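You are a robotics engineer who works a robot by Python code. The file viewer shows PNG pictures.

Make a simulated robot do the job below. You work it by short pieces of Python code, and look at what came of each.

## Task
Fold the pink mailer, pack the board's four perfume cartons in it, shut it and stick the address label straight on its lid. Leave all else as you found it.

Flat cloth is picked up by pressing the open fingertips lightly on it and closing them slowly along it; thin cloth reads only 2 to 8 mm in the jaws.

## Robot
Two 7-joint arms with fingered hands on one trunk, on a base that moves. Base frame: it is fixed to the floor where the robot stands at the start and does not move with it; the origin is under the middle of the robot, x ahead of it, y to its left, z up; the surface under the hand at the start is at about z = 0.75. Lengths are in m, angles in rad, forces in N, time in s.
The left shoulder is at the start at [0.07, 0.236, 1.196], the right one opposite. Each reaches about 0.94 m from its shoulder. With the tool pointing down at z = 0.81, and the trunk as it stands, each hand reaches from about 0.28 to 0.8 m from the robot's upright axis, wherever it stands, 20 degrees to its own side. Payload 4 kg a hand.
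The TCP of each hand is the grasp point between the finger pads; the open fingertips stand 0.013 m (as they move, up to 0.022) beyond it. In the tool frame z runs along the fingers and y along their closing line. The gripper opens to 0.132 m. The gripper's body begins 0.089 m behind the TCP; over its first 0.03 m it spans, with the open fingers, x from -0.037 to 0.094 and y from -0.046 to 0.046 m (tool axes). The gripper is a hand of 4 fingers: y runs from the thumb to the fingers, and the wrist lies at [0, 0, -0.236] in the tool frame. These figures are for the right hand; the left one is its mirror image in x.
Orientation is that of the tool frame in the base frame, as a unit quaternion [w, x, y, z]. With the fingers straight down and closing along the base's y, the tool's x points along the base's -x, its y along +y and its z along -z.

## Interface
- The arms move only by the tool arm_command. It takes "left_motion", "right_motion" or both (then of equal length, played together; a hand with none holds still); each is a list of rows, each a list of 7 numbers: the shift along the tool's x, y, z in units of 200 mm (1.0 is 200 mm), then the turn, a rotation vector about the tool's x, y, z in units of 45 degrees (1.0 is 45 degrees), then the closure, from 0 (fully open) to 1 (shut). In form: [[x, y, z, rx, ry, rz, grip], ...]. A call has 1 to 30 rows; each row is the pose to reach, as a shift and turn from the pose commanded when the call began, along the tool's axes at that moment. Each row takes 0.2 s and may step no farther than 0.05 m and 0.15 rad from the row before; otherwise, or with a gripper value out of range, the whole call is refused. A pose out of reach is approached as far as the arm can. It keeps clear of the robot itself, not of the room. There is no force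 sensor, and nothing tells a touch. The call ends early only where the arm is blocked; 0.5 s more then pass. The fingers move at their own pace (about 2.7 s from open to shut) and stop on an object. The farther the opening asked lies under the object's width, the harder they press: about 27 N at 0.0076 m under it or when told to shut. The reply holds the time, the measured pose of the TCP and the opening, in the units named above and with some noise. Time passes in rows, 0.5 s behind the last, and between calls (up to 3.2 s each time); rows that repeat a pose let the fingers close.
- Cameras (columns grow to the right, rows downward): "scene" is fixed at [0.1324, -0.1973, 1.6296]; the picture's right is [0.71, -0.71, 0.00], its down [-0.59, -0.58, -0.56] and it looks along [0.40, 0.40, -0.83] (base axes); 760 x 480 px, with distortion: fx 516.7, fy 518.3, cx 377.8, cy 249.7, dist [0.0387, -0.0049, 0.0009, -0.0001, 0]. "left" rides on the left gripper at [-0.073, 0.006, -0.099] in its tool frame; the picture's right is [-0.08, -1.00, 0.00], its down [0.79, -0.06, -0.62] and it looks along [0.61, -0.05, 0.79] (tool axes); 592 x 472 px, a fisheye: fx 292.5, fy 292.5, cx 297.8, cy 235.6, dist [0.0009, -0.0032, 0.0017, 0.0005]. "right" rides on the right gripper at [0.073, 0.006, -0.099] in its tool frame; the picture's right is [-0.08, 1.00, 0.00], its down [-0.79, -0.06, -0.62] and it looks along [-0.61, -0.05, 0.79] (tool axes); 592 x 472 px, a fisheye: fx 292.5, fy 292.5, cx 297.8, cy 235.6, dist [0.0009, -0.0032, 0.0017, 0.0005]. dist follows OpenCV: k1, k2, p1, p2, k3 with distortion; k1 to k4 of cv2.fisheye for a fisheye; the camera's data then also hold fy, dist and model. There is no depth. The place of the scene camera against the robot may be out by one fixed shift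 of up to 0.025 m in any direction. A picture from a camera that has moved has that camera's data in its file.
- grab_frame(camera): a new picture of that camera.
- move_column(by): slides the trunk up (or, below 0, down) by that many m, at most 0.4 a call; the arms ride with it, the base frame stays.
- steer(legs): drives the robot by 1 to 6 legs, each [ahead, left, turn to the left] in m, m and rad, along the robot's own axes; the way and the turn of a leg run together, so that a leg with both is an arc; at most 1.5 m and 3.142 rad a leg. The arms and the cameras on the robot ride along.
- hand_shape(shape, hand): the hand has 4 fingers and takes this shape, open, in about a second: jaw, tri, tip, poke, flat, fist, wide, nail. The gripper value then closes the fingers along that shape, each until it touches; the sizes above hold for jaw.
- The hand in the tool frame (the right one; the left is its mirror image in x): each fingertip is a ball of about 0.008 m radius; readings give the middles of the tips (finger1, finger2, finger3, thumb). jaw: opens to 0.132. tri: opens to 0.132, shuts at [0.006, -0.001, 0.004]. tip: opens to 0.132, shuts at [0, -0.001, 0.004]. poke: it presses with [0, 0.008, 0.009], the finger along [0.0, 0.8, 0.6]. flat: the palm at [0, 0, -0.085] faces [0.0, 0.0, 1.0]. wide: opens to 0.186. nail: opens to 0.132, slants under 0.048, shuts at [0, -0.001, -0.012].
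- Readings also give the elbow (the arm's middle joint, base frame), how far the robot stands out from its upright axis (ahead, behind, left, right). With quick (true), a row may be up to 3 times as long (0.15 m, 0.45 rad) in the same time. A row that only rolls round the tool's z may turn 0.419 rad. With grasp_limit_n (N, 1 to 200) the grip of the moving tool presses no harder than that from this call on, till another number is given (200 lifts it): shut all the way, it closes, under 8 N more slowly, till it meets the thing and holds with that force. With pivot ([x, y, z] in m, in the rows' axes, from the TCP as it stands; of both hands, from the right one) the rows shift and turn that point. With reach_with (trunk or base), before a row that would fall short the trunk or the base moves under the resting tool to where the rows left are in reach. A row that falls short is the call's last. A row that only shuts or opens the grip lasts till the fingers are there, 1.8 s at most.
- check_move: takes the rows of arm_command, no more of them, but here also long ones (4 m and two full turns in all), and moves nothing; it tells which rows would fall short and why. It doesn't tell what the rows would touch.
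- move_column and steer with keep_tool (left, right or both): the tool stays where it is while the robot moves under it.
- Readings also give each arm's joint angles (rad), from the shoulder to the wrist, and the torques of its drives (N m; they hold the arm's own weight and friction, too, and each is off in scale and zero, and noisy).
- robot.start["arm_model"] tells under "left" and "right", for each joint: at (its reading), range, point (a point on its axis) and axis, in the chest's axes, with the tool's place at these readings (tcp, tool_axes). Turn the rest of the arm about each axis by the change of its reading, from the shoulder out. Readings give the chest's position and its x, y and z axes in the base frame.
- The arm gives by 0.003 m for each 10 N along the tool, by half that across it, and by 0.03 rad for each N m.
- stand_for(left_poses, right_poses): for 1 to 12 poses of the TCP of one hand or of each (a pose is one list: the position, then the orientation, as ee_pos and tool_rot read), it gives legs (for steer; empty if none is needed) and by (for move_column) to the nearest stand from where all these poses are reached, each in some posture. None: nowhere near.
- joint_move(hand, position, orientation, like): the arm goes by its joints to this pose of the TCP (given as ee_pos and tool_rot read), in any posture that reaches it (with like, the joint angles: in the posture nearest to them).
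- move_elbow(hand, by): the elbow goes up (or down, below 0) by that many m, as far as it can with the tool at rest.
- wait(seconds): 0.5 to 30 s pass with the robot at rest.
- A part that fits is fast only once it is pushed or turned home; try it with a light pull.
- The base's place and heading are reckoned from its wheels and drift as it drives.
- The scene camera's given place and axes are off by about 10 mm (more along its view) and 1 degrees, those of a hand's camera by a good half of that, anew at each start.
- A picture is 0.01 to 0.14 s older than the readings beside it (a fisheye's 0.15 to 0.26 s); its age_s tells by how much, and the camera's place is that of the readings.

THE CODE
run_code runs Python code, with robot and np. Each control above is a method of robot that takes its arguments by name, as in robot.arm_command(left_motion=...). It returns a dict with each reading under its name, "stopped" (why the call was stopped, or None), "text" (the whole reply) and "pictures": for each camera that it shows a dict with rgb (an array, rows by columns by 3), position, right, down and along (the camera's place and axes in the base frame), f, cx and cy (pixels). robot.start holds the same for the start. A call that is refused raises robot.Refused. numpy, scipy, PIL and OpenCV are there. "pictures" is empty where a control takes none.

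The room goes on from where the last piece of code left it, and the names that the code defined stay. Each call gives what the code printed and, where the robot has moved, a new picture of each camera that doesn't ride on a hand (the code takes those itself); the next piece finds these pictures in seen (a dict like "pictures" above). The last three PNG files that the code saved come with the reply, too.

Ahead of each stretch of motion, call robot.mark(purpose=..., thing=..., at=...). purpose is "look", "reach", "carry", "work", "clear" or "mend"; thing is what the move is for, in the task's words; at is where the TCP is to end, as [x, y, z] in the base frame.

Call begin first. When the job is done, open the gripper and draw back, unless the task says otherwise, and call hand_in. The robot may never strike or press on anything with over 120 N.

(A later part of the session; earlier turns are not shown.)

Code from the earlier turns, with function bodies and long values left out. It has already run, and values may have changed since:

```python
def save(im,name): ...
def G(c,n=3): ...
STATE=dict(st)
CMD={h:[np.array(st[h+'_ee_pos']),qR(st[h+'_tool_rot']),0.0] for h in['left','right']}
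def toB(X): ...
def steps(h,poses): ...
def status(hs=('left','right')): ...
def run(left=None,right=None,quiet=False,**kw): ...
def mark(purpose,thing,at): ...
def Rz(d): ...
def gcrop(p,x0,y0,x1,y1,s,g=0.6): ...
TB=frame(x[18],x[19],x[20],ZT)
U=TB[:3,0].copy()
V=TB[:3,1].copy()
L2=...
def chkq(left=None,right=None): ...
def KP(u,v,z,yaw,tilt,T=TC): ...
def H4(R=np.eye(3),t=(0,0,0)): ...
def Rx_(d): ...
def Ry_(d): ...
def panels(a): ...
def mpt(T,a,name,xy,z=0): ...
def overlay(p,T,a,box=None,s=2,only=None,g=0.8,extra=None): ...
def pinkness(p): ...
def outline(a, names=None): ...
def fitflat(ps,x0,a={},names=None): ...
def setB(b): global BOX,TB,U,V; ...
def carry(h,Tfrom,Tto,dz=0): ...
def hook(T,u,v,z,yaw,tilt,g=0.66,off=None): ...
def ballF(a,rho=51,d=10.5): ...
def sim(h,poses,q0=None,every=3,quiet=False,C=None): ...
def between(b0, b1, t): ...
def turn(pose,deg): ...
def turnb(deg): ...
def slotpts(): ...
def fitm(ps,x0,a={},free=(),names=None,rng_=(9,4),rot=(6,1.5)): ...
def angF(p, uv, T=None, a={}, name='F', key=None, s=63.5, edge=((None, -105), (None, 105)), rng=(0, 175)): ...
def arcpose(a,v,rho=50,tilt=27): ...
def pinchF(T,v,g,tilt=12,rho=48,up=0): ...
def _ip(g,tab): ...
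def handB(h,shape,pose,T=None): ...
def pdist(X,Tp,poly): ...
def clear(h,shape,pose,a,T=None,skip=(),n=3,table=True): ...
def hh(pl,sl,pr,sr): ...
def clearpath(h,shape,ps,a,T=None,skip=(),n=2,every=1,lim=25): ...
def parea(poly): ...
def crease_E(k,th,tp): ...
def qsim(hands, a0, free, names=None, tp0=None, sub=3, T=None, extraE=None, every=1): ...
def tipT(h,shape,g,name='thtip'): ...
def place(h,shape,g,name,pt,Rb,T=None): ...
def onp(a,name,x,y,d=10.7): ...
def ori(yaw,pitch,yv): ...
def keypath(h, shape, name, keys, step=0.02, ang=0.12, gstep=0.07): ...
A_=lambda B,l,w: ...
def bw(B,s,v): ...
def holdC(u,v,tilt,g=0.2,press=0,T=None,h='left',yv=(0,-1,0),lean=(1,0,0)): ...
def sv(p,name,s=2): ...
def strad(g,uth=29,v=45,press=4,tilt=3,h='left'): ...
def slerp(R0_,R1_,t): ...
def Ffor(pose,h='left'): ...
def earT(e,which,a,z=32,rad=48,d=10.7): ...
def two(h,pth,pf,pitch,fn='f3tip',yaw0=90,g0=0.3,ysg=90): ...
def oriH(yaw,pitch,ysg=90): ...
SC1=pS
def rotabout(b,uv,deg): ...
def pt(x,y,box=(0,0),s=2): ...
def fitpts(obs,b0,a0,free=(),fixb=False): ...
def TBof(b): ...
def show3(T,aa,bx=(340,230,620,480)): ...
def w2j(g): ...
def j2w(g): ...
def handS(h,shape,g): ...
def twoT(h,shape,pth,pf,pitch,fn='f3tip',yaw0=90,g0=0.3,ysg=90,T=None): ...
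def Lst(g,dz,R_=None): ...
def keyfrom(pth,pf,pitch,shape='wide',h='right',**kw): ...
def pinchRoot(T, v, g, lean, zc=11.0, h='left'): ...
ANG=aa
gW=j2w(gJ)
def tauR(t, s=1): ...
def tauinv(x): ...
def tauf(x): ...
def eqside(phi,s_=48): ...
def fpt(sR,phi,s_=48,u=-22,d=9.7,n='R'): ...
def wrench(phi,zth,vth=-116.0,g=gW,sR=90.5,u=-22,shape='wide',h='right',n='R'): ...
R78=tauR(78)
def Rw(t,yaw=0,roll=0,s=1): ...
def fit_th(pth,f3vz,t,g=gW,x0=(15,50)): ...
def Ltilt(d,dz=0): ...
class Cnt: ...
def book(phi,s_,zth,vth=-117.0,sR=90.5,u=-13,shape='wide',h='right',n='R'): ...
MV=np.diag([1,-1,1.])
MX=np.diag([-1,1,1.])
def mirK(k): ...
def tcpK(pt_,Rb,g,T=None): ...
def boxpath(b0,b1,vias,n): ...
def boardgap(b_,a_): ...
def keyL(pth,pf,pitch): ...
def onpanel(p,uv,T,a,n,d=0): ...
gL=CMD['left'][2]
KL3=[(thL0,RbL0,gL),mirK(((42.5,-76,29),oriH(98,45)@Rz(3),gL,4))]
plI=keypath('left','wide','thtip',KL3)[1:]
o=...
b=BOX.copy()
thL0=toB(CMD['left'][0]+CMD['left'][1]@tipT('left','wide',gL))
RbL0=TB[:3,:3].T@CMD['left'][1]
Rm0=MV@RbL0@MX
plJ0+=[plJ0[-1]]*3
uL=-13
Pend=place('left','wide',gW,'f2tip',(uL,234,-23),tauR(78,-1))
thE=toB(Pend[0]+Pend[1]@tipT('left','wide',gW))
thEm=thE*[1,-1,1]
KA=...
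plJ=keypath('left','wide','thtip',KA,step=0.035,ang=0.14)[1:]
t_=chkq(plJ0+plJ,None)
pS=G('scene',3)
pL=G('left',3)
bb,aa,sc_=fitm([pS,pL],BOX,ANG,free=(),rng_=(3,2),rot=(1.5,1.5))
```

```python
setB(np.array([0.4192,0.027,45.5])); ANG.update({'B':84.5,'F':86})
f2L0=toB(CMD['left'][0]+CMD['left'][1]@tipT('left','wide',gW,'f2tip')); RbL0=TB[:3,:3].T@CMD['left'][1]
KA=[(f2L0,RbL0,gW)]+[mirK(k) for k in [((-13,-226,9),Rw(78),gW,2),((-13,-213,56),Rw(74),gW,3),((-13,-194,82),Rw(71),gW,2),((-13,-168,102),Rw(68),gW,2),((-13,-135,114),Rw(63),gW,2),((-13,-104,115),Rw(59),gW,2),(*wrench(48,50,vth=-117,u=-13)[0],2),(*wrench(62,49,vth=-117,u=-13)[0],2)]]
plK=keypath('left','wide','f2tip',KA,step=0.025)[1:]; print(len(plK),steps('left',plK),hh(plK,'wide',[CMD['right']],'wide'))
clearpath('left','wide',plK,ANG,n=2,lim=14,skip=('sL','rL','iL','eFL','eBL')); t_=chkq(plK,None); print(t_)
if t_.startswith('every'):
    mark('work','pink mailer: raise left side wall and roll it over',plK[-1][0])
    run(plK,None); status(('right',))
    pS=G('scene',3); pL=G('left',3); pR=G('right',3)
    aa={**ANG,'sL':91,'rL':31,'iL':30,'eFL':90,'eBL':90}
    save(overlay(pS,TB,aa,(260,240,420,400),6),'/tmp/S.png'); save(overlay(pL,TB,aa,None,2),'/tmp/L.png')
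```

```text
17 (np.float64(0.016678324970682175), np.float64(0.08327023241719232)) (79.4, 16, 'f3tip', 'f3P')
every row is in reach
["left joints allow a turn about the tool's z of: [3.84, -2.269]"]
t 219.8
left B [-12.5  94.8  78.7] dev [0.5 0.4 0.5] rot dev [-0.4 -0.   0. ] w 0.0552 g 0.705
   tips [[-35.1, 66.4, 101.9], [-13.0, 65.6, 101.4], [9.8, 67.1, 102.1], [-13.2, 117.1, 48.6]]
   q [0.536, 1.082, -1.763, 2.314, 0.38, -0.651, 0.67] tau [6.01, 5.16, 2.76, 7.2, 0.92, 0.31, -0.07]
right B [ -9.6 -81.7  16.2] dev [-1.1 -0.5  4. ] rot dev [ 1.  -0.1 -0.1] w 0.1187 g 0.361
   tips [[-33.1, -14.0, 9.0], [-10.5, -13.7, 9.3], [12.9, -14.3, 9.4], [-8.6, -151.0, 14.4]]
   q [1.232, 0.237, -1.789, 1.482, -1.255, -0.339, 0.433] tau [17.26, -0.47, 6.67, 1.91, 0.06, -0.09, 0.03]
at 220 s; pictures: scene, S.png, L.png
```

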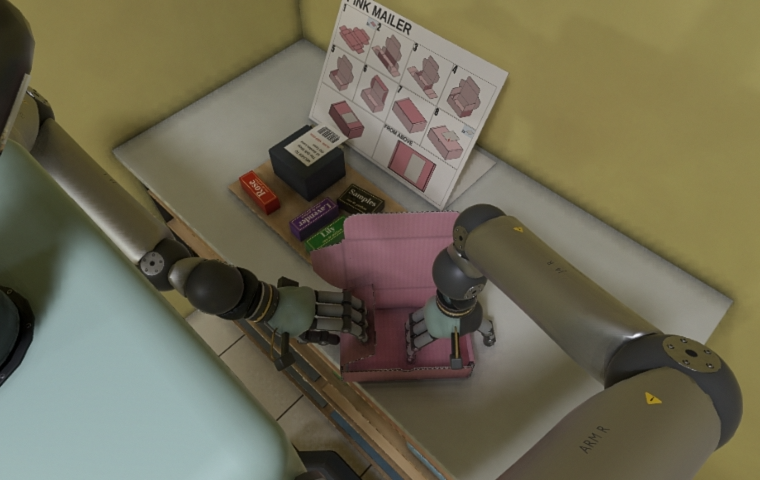

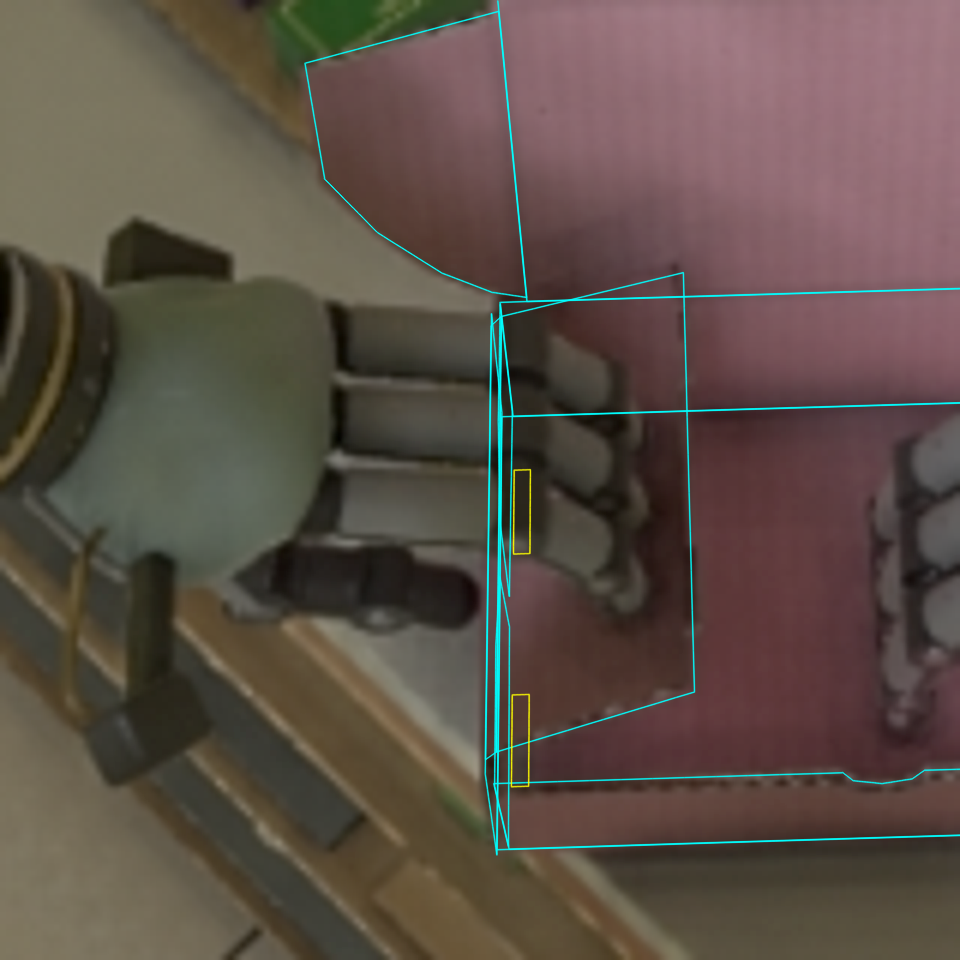

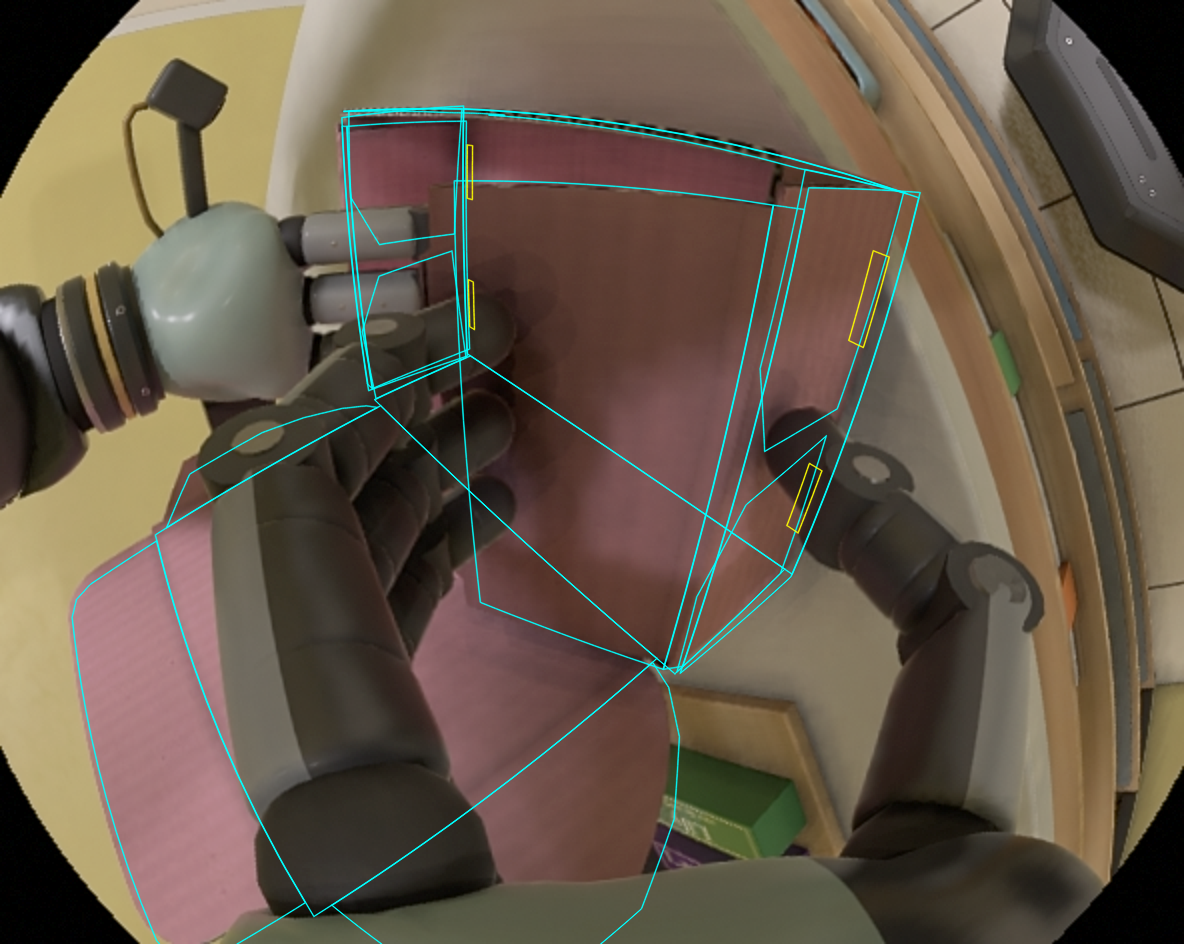

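```python
save(gcrop(pL,340,50,470,140,9,0.55),'/tmp/L.png'); save(overlay(pR,TB,aa,(470,170,592,400),5,only=['eFL','eBL','sL'],g=0.5),'/tmp/R.png'); save(gcrop(pR,470,170,592,400,5,0.5),'/tmp/R2.png')
```

```text
at 220 s; pictures: L.png, R.png, R2.png
```

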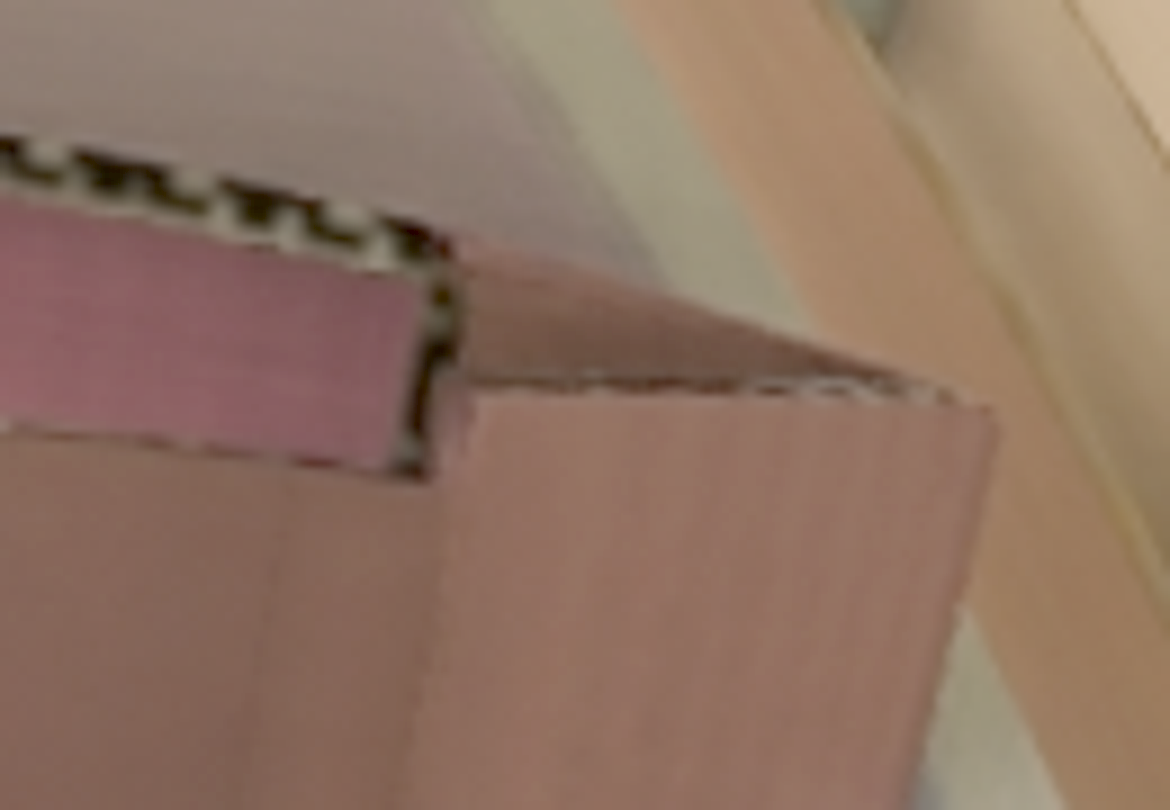

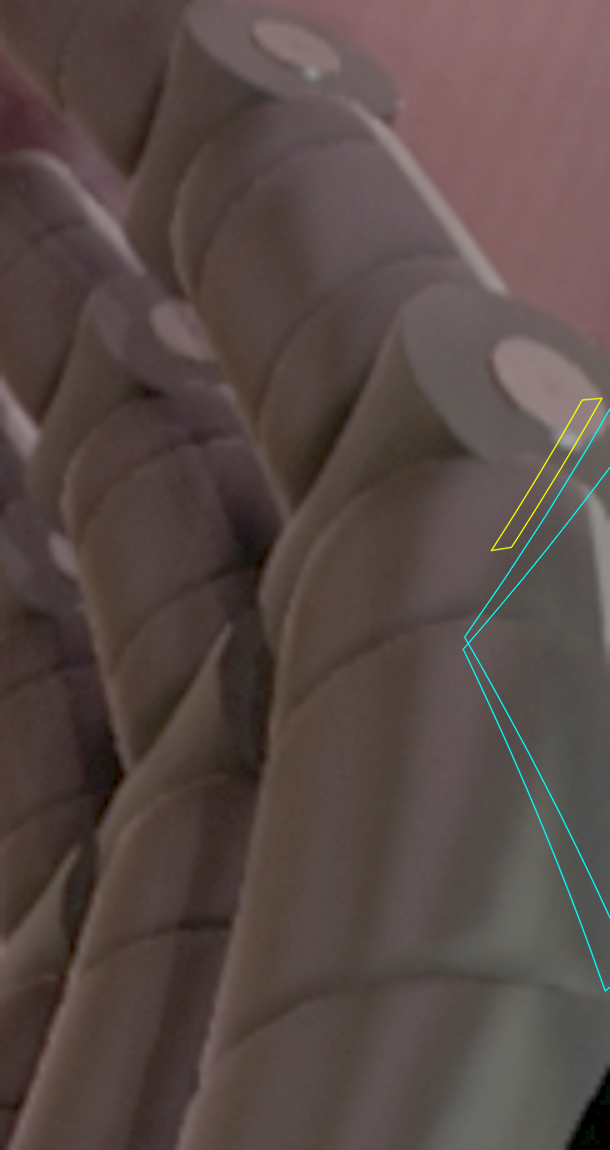

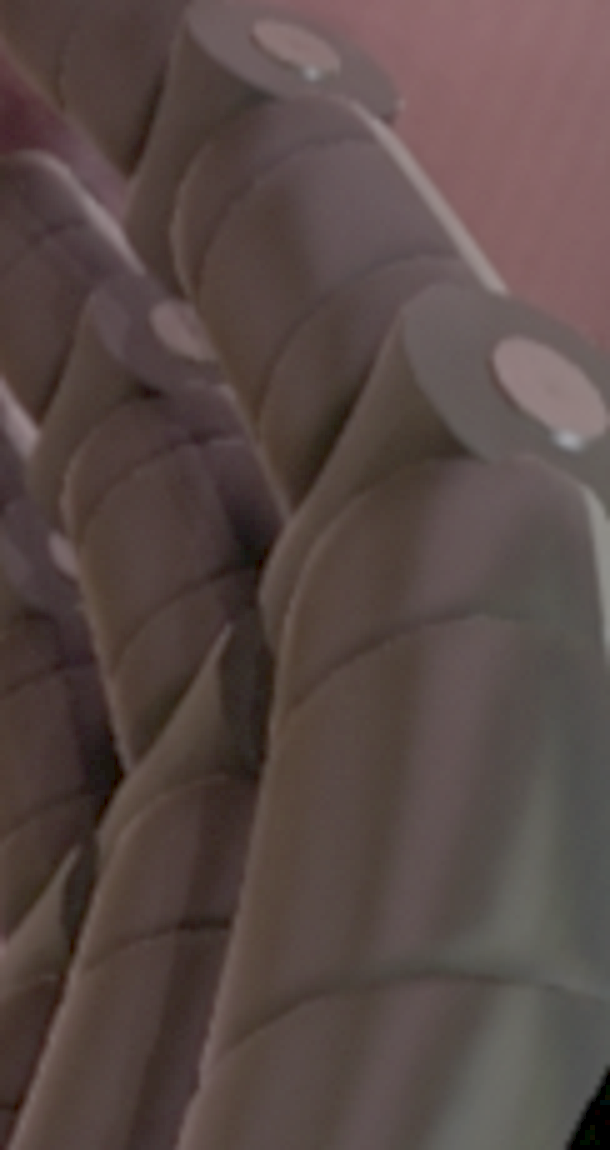

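```python
thL0=toB(CMD['left'][0]+CMD['left'][1]@tipT('left','wide',gW)); RbL0=TB[:3,:3].T@CMD['left'][1]
KW=[(thL0,RbL0,gW)]
for phi,zth in ((76,46),(90,42),(104,37)):
    k_,s_,t_=wrench(phi,zth,vth=-118,u=-13); KW.append(mirK(((-13,-118,zth),k_[1],gW,2)))
KW+=[mirK((*book(120,48,34,-117.5),3)),mirK((*book(135,45,31,-117.5),4)),mirK((*book(150,42,28,-117.5),5))]
plM=keypath('left','wide','thtip',KW)[1:]; plM+=[plM[-1]]
print(len(plM),hh(plM,'wide',[CMD['right']],'wide')); t_=chkq(plM,None); print(t_)
if t_.startswith('every'):
    mark('work','pink mailer: roll left inner panel down',plM[-1][0])
    run(plM,None); status(('right',)); print(np.round(np.array(STATE['left_fingertips'])*1000,1),tipT('left','wide',CMD['left'][2]))
    G('scene',2); pS=G('scene',2); pL=G('left',3)
    aa={**ANG,'sL':90.5,'rL':76,'iL':73,'eFL':90,'eBL':90}
    save(overlay(pS,TB,aa,(260,240,420,400),6),'/tmp/S.png'); save(overlay(pL,TB,aa,None,2),'/tmp/L.png')
```

```text
120 [-13. -56.  52.] g 0.751 tau 17.8
135 [-13. -64.  42.] g 0.799 tau 13.3
150 [-13. -73.  34.] g 0.852 tau 10.4
19 (55.0, 8, 'f3M', 'f3P')
every row is in reach
["left joints allow a turn about the tool's z of: [5.411, -0.873]"]
t 224.1
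left B [-13.7  95.4  35.1] dev [-0.7  0.1 -0.3] rot dev [-0.   0.1 -0.2] w 0.0328 g 0.852
   tips [[-35.8, 70.9, 34.6], [-13.6, 70.4, 33.7], [9.6, 71.4, 35.5], [-13.4, 116.6, 29.7]]
   q [1.005, 0.609, -1.665, 2.115, -1.262, -0.726, 2.168] tau [12.2, 0.35, 5.33, 4.33, 0.35, -0.02, -0.05]
right B [-10.  -81.6  16.3] dev [-1.5 -0.4  4.1] rot dev [ 0.9 -0.2 -0.2] w 0.1186 g 0.361
   tips [[-33.2, -15.3, 9.0], [-10.6, -15.0, 8.4], [12.7, -14.2, 7.8], [-9.1, -150.9, 14.5]]
   q [1.236, 0.243, -1.787, 1.494, -1.258, -0.339, 0.44] tau [17.38, 0.04, 5.78, 0.45, 0.03, -0.31, -0.16]
[[-22.1  24.    5. ]
 [  0.1  24.3   5.9]
 [ 23.3  23.6   3.9]
 [  0.2 -21.9   1.5]] [-0.     -0.0232  0.0033]
at 225 s; pictures: scene, S.png, L.png
```

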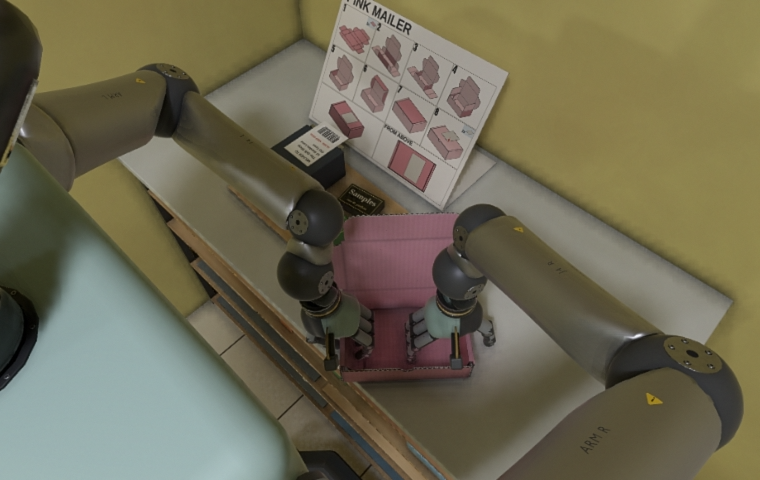

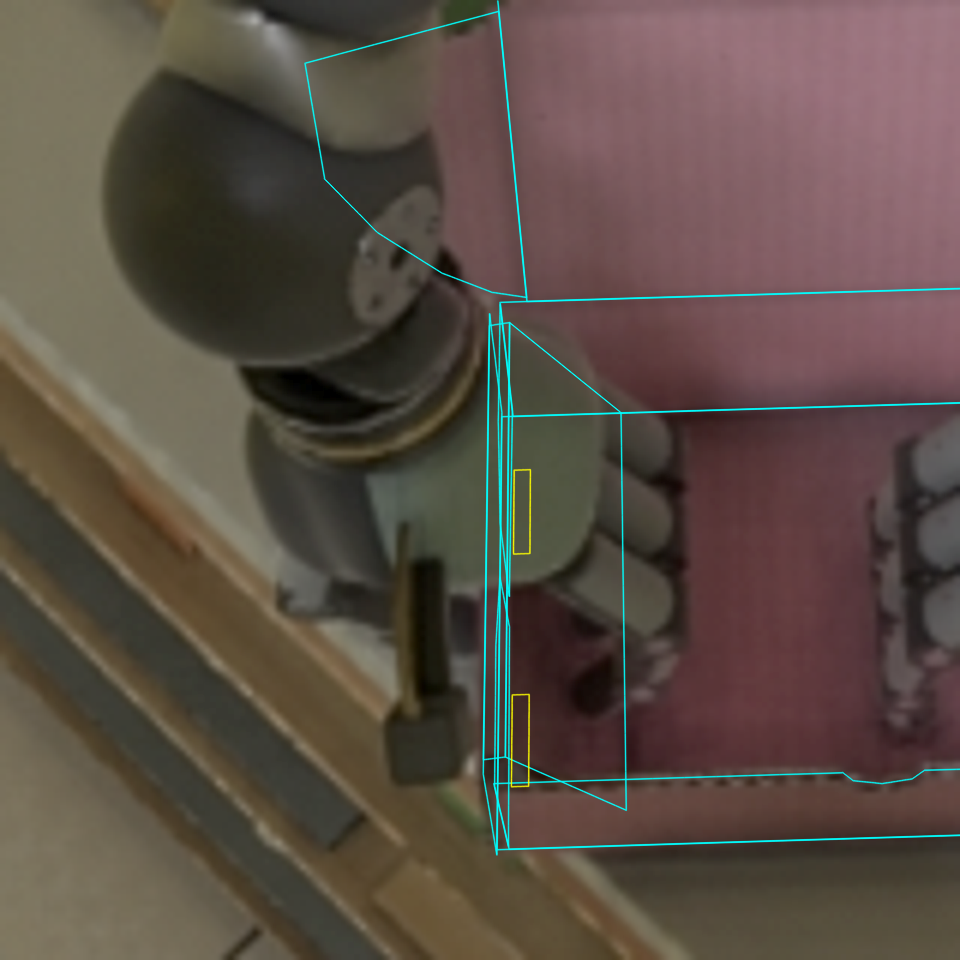

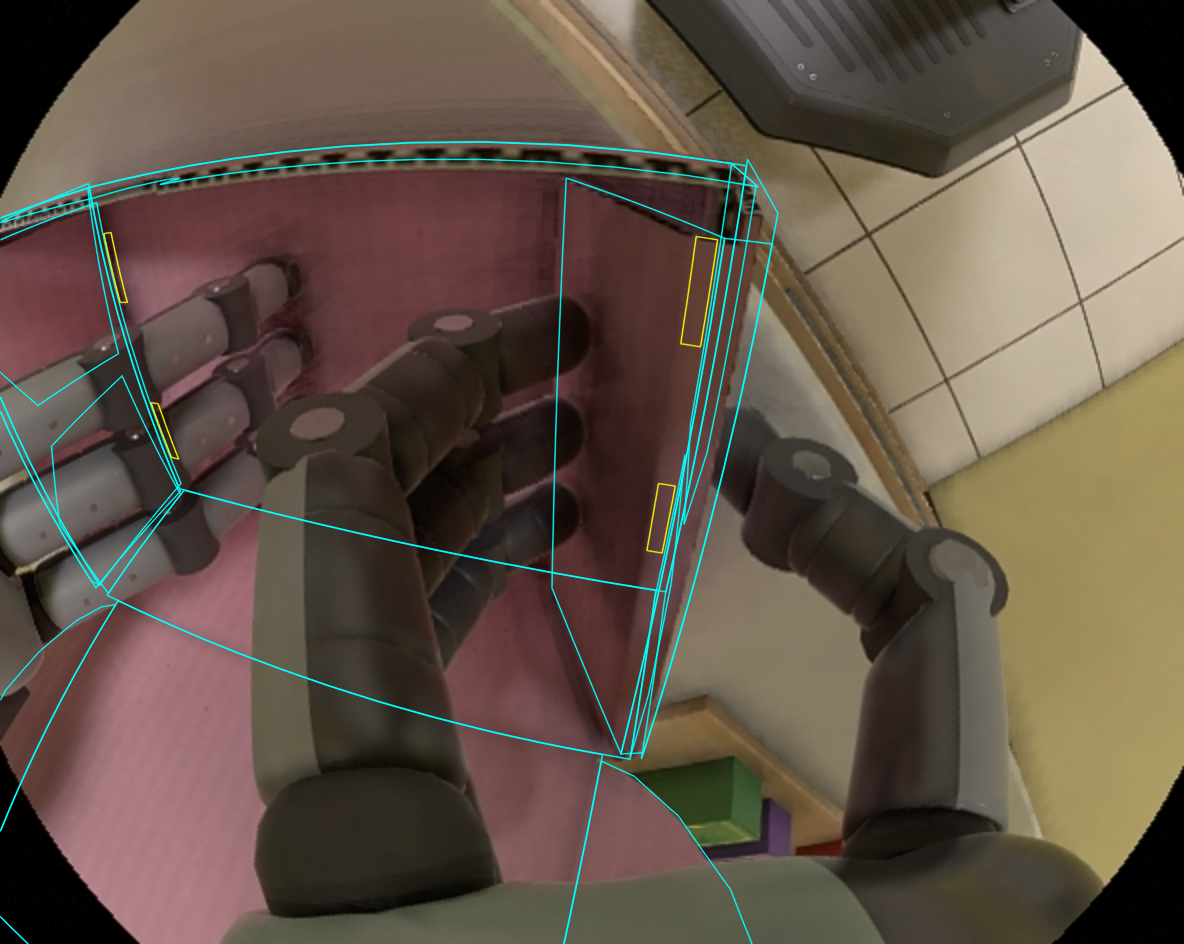

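```python
g0_=CMD['left'][2]; thL0=toB(CMD['left'][0]+CMD['left'][1]@tipT('left','wide',g0_)); RbL0=TB[:3,:3].T@CMD['left'][1]
KC=[(thL0,RbL0,g0_),mirK((*book(165,37,28,-117.5),4)),mirK((*book(180,31,28.5,-117.5),4))]
plN=keypath('left','wide','thtip',KC)[1:]; plN+=[(plN[-1][0],plN[-1][1],1.0)]*3
print(np.round(toB(plN[-1][0]),1),chkq(plN,None))
mark('work','pink mailer: press left tabs home',plN[-1][0])
run(plN,None); status(('right',)); print(np.round(np.array(STATE['left_fingertips'])*1000,1))
G('scene',2); pS=G('scene',2); pL=G('left',3)
save(gcrop(pS,260,240,420,400,6,0.6),'/tmp/S.png'); save(gcrop(pL,190,40,410,420,3,0.6),'/tmp/L.png')
```

```text
165 [-13. -83.  32.] g 0.91 tau 9.1
180 [-13. -92.  34.] g 0.958 tau 14.0
[-13.  105.1  35.5] every row is in reach
["left joints allow a turn about the tool's z of: [5.411, -1.047]"]
t 227.6
left B [-13.6 104.7  36. ] dev [-0.6 -0.4  0.5] rot dev [0.2 0.2 0.1] w 0.015 g 1.0
   tips [[-36.3, 92.7, 36.1], [-12.6, 93.4, 35.8], [8.9, 93.4, 35.6], [-13.7, 114.7, 32.6]]
   q [0.986, 0.684, -1.693, 2.173, -1.143, -0.789, 2.08] tau [14.09, 0.28, 7.61, 5.91, 1.18, -0.53, 0.0]
right B [ -9.1 -81.9  17.2] dev [-0.7 -0.7  5. ] rot dev [ 1.2 -0.2  0.1] w 0.1186 g 0.361
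   tips [[-32.3, -13.8, 10.3], [-10.0, -15.3, 9.6], [14.0, -15.2, 10.5], [-8.0, -151.2, 15.1]]
   q [1.236, 0.244, -1.785, 1.492, -1.258, -0.335, 0.436] tau [16.89, -0.15, 5.1, 1.49, 0.41, -0.08, -0.07]
[[-22.7  11.6   2.8]
 [  1.   10.9   2.9]
 [ 22.5  10.9   3. ]
 [ -0.1 -10.5   0.9]]
at 228 s; pictures: scene, S.png, L.png
```

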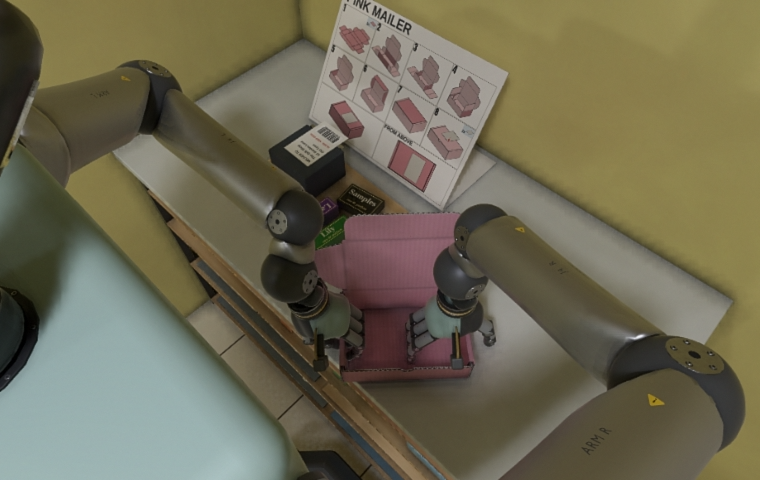

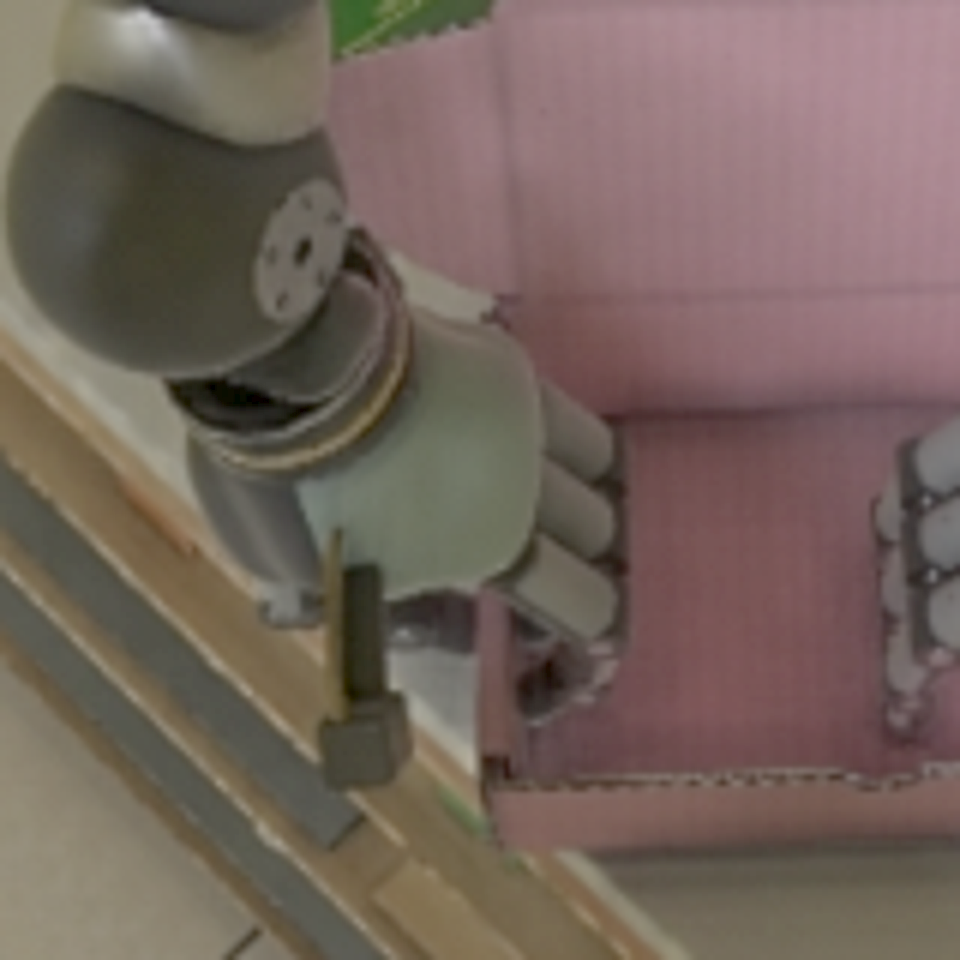

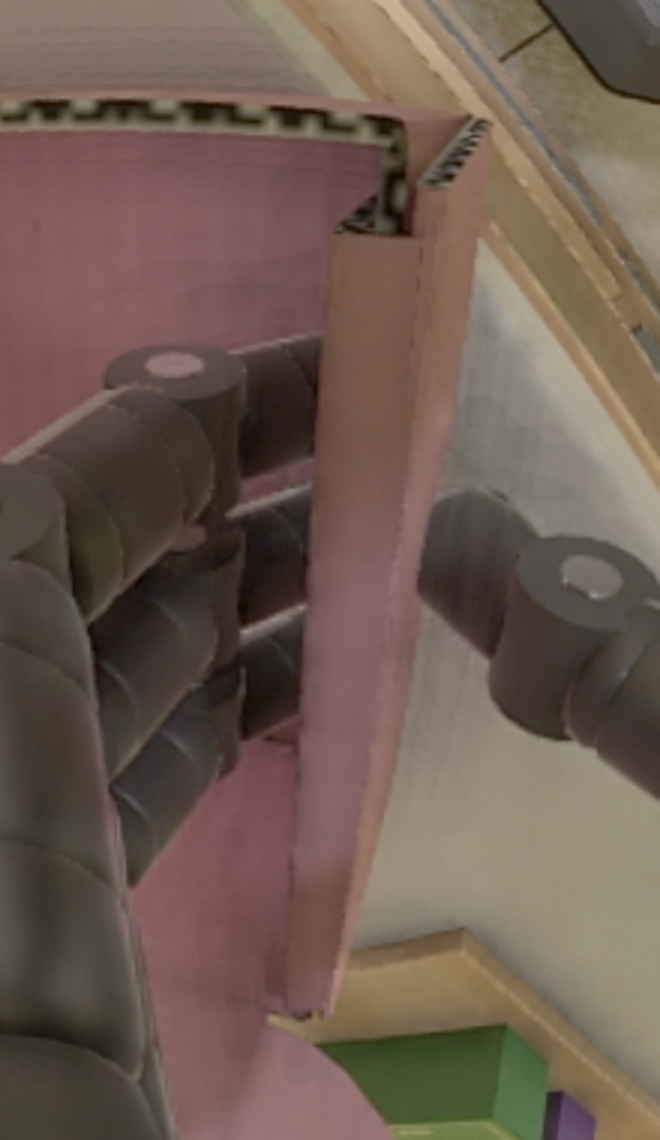

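```python
def gridcrop(p,box,s,g=0.7,step=10):
    im=np.ascontiguousarray(gcrop(p,*box,s,g))
    return im
save(gridcrop(SC1,(280,175,395,285),10),'/tmp/A.png'); save(gridcrop(SC1,(220,150,310,230),10),'/tmp/B.png')
for nm_ in ('L1','L2','L3','L0'):
    p=globals()[nm_]; print(nm_,type(p), np.round(p['position'],3) if isinstance(p,dict) else '',np.round(p['along'],2) if isinstance(p,dict) else '')
sv(L2,'/tmp/C.png')
```

```text
L1 <class 'dict'> [0.444 0.494 1.201] [-0.54 -0.3  -0.79]
L2 <class 'dict'> [0.422 0.521 1.079] [ 0.5   0.21 -0.84]
L3 <class 'dict'> [0.449 0.054 0.886] [ 0.28 -0.55 -0.79]
L0 <class 'dict'> [0.338 0.612 1.119] [-0.62 -0.05 -0.79]
at 228 s; pictures: A.png, B.png, C.png
```

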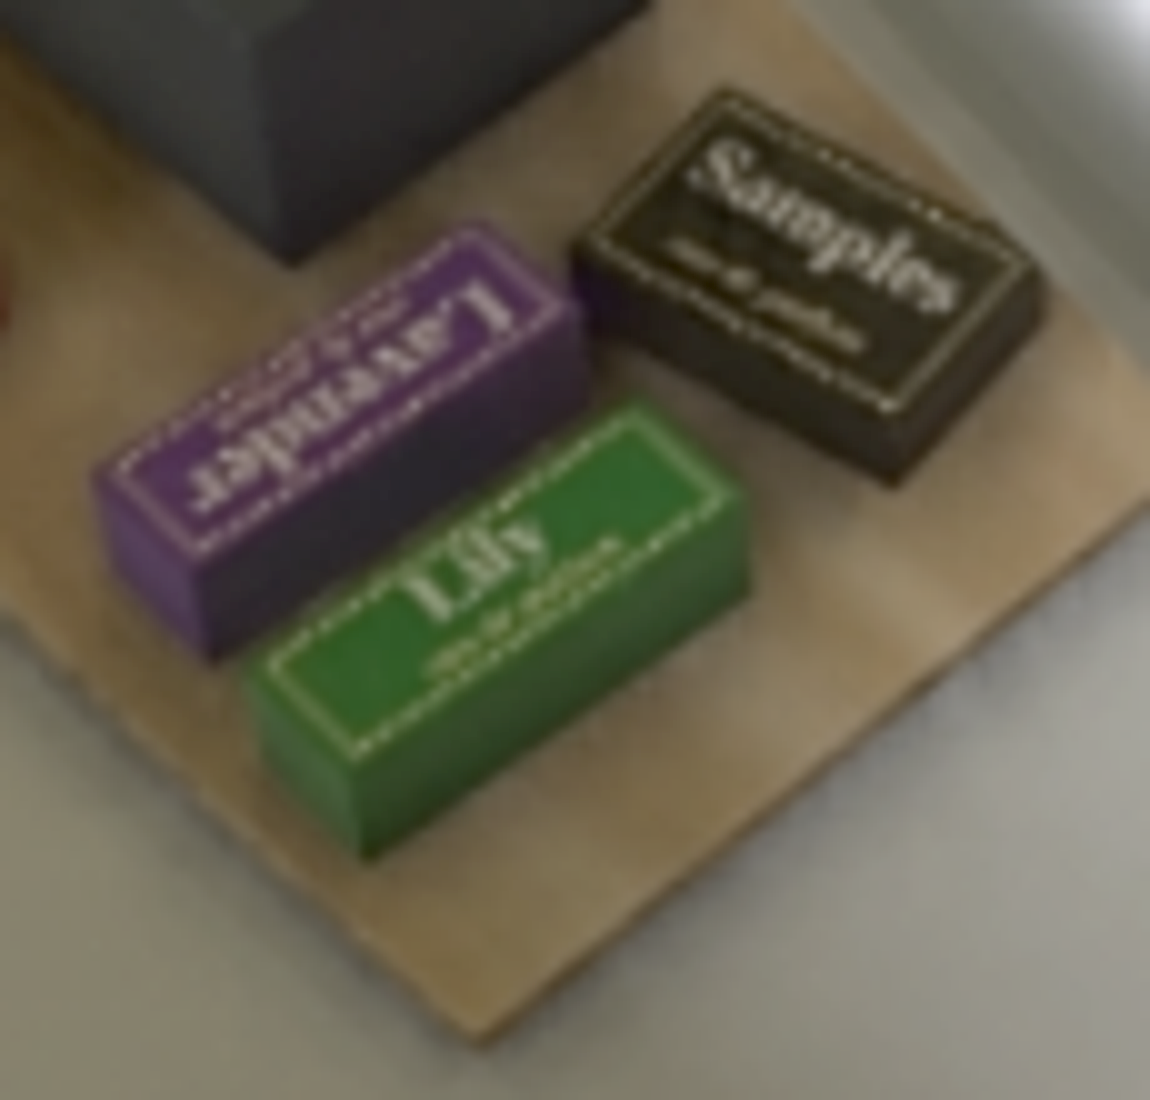

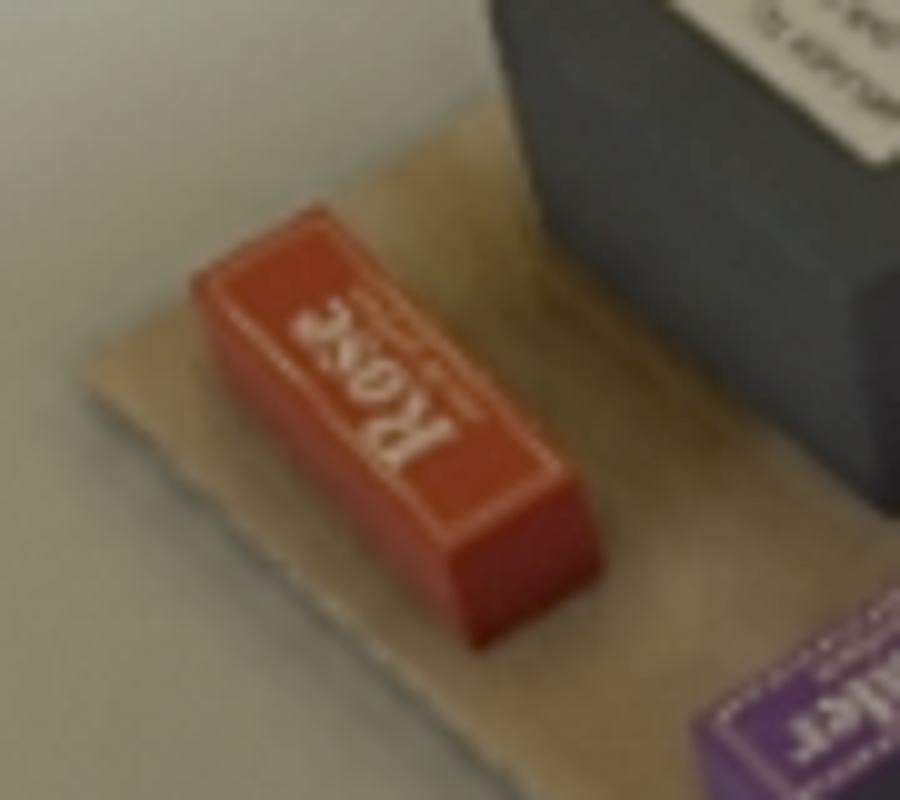

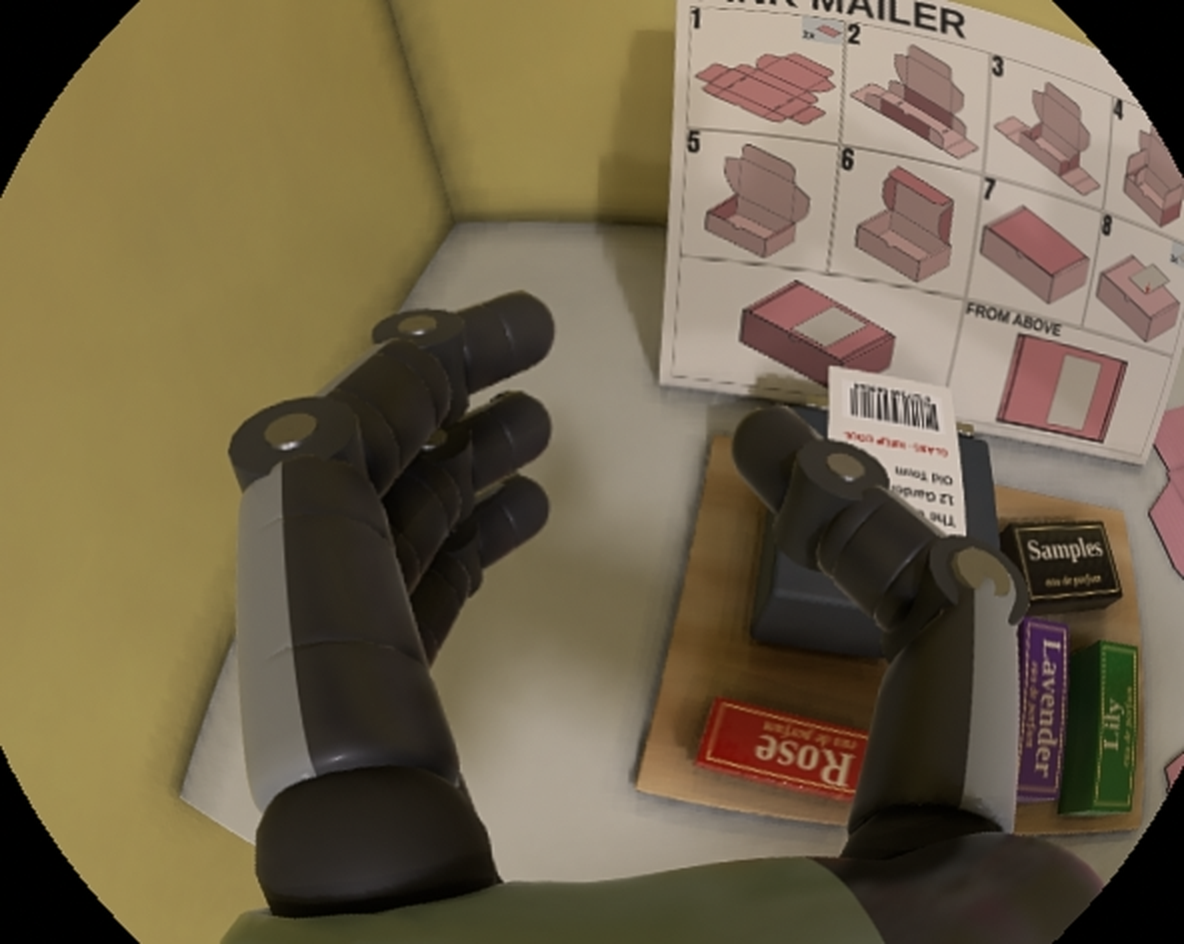

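```python
import inspect
status(['left','right'])
pS=G('scene',2); sv(pS,'/tmp/s.png')
```

```text
left B [-13.6 104.7  36. ] dev [-0.6 -0.4  0.5] rot dev [0.2 0.2 0.1] w 0.015 g 1.0
   tips [[-36.3, 92.7, 36.1], [-12.6, 93.4, 35.8], [8.9, 93.4, 35.6], [-13.7, 114.7, 32.6]]
   q [0.986, 0.684, -1.693, 2.173, -1.143, -0.789, 2.08] tau [14.09, 0.28, 7.61, 5.91, 1.18, -0.53, 0.0]
right B [ -9.1 -81.9  17.2] dev [-0.7 -0.7  5. ] rot dev [ 1.2 -0.2  0.1] w 0.1186 g 0.361
   tips [[-32.3, -13.8, 10.3], [-10.0, -15.3, 9.6], [14.0, -15.2, 10.5], [-8.0, -151.2, 15.1]]
   q [1.236, 0.244, -1.785, 1.492, -1.258, -0.335, 0.436] tau [16.89, -0.15, 5.1, 1.49, 0.41, -0.08, -0.07]
at 228 s; pictures: s.png
```

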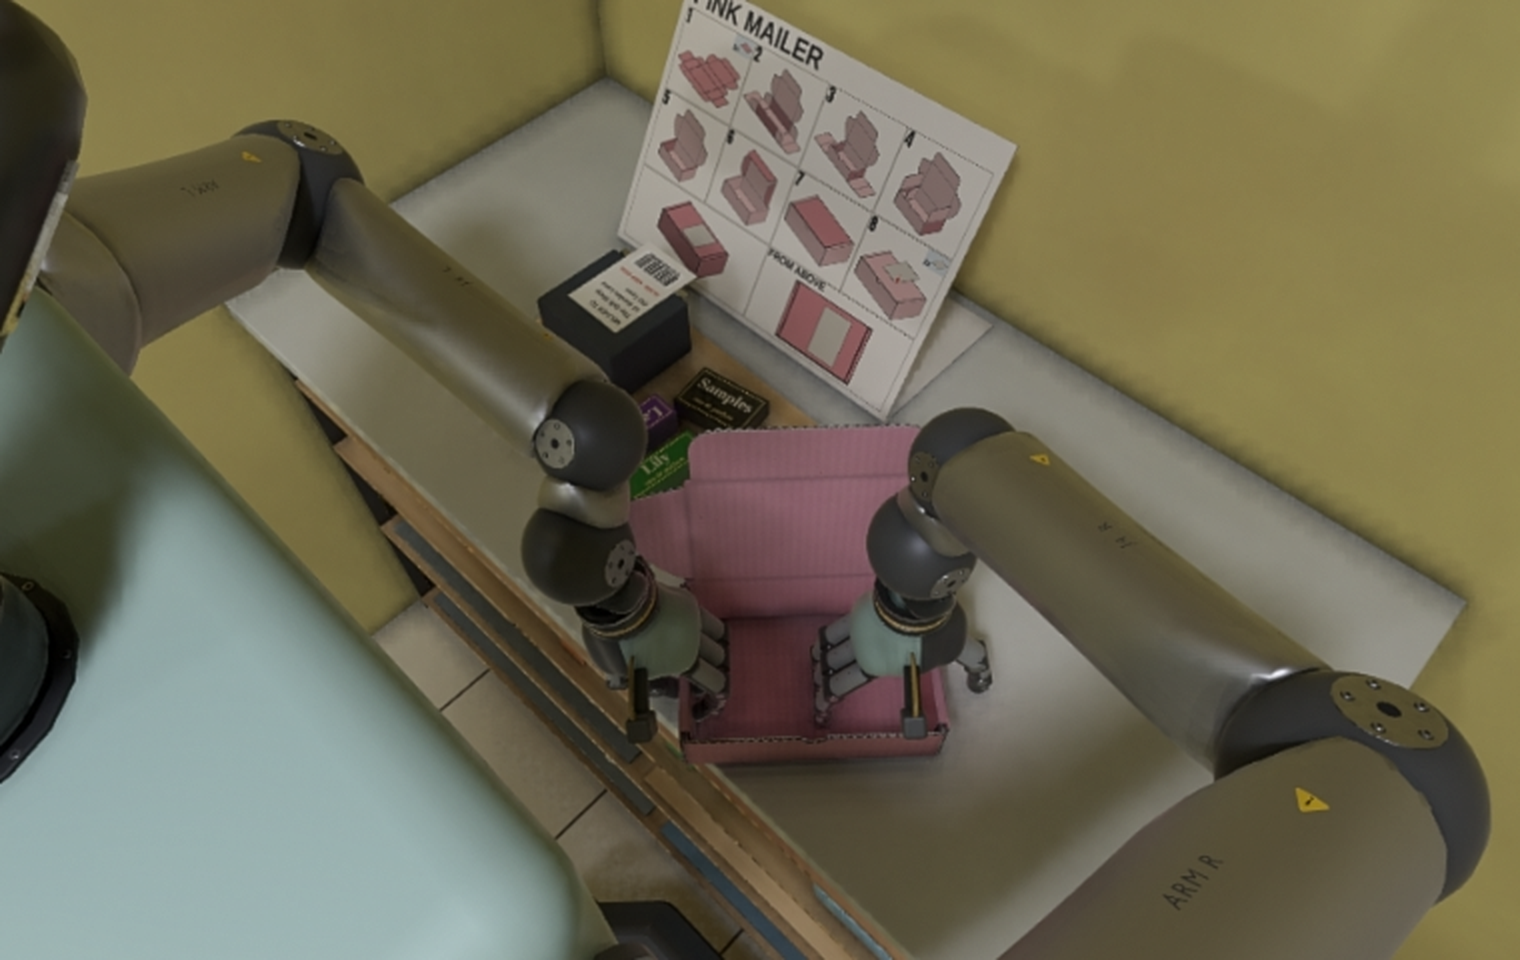

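```python
print(ANG)
pL=G('left',2); pR=G('right',2); sv(pL,'/tmp/l.png'); sv(pR,'/tmp/r.png')
```

```text
{'F': 86, 'B': 84.5, 'lid': -2, 'eBR': 90, 'eFR': 90, 'wR': -13, 'sR': 90, 'rR': 90, 'iR': 90, 'eFL': 83, 'eBL': 82}
at 228 s; pictures: l.png, r.png
```

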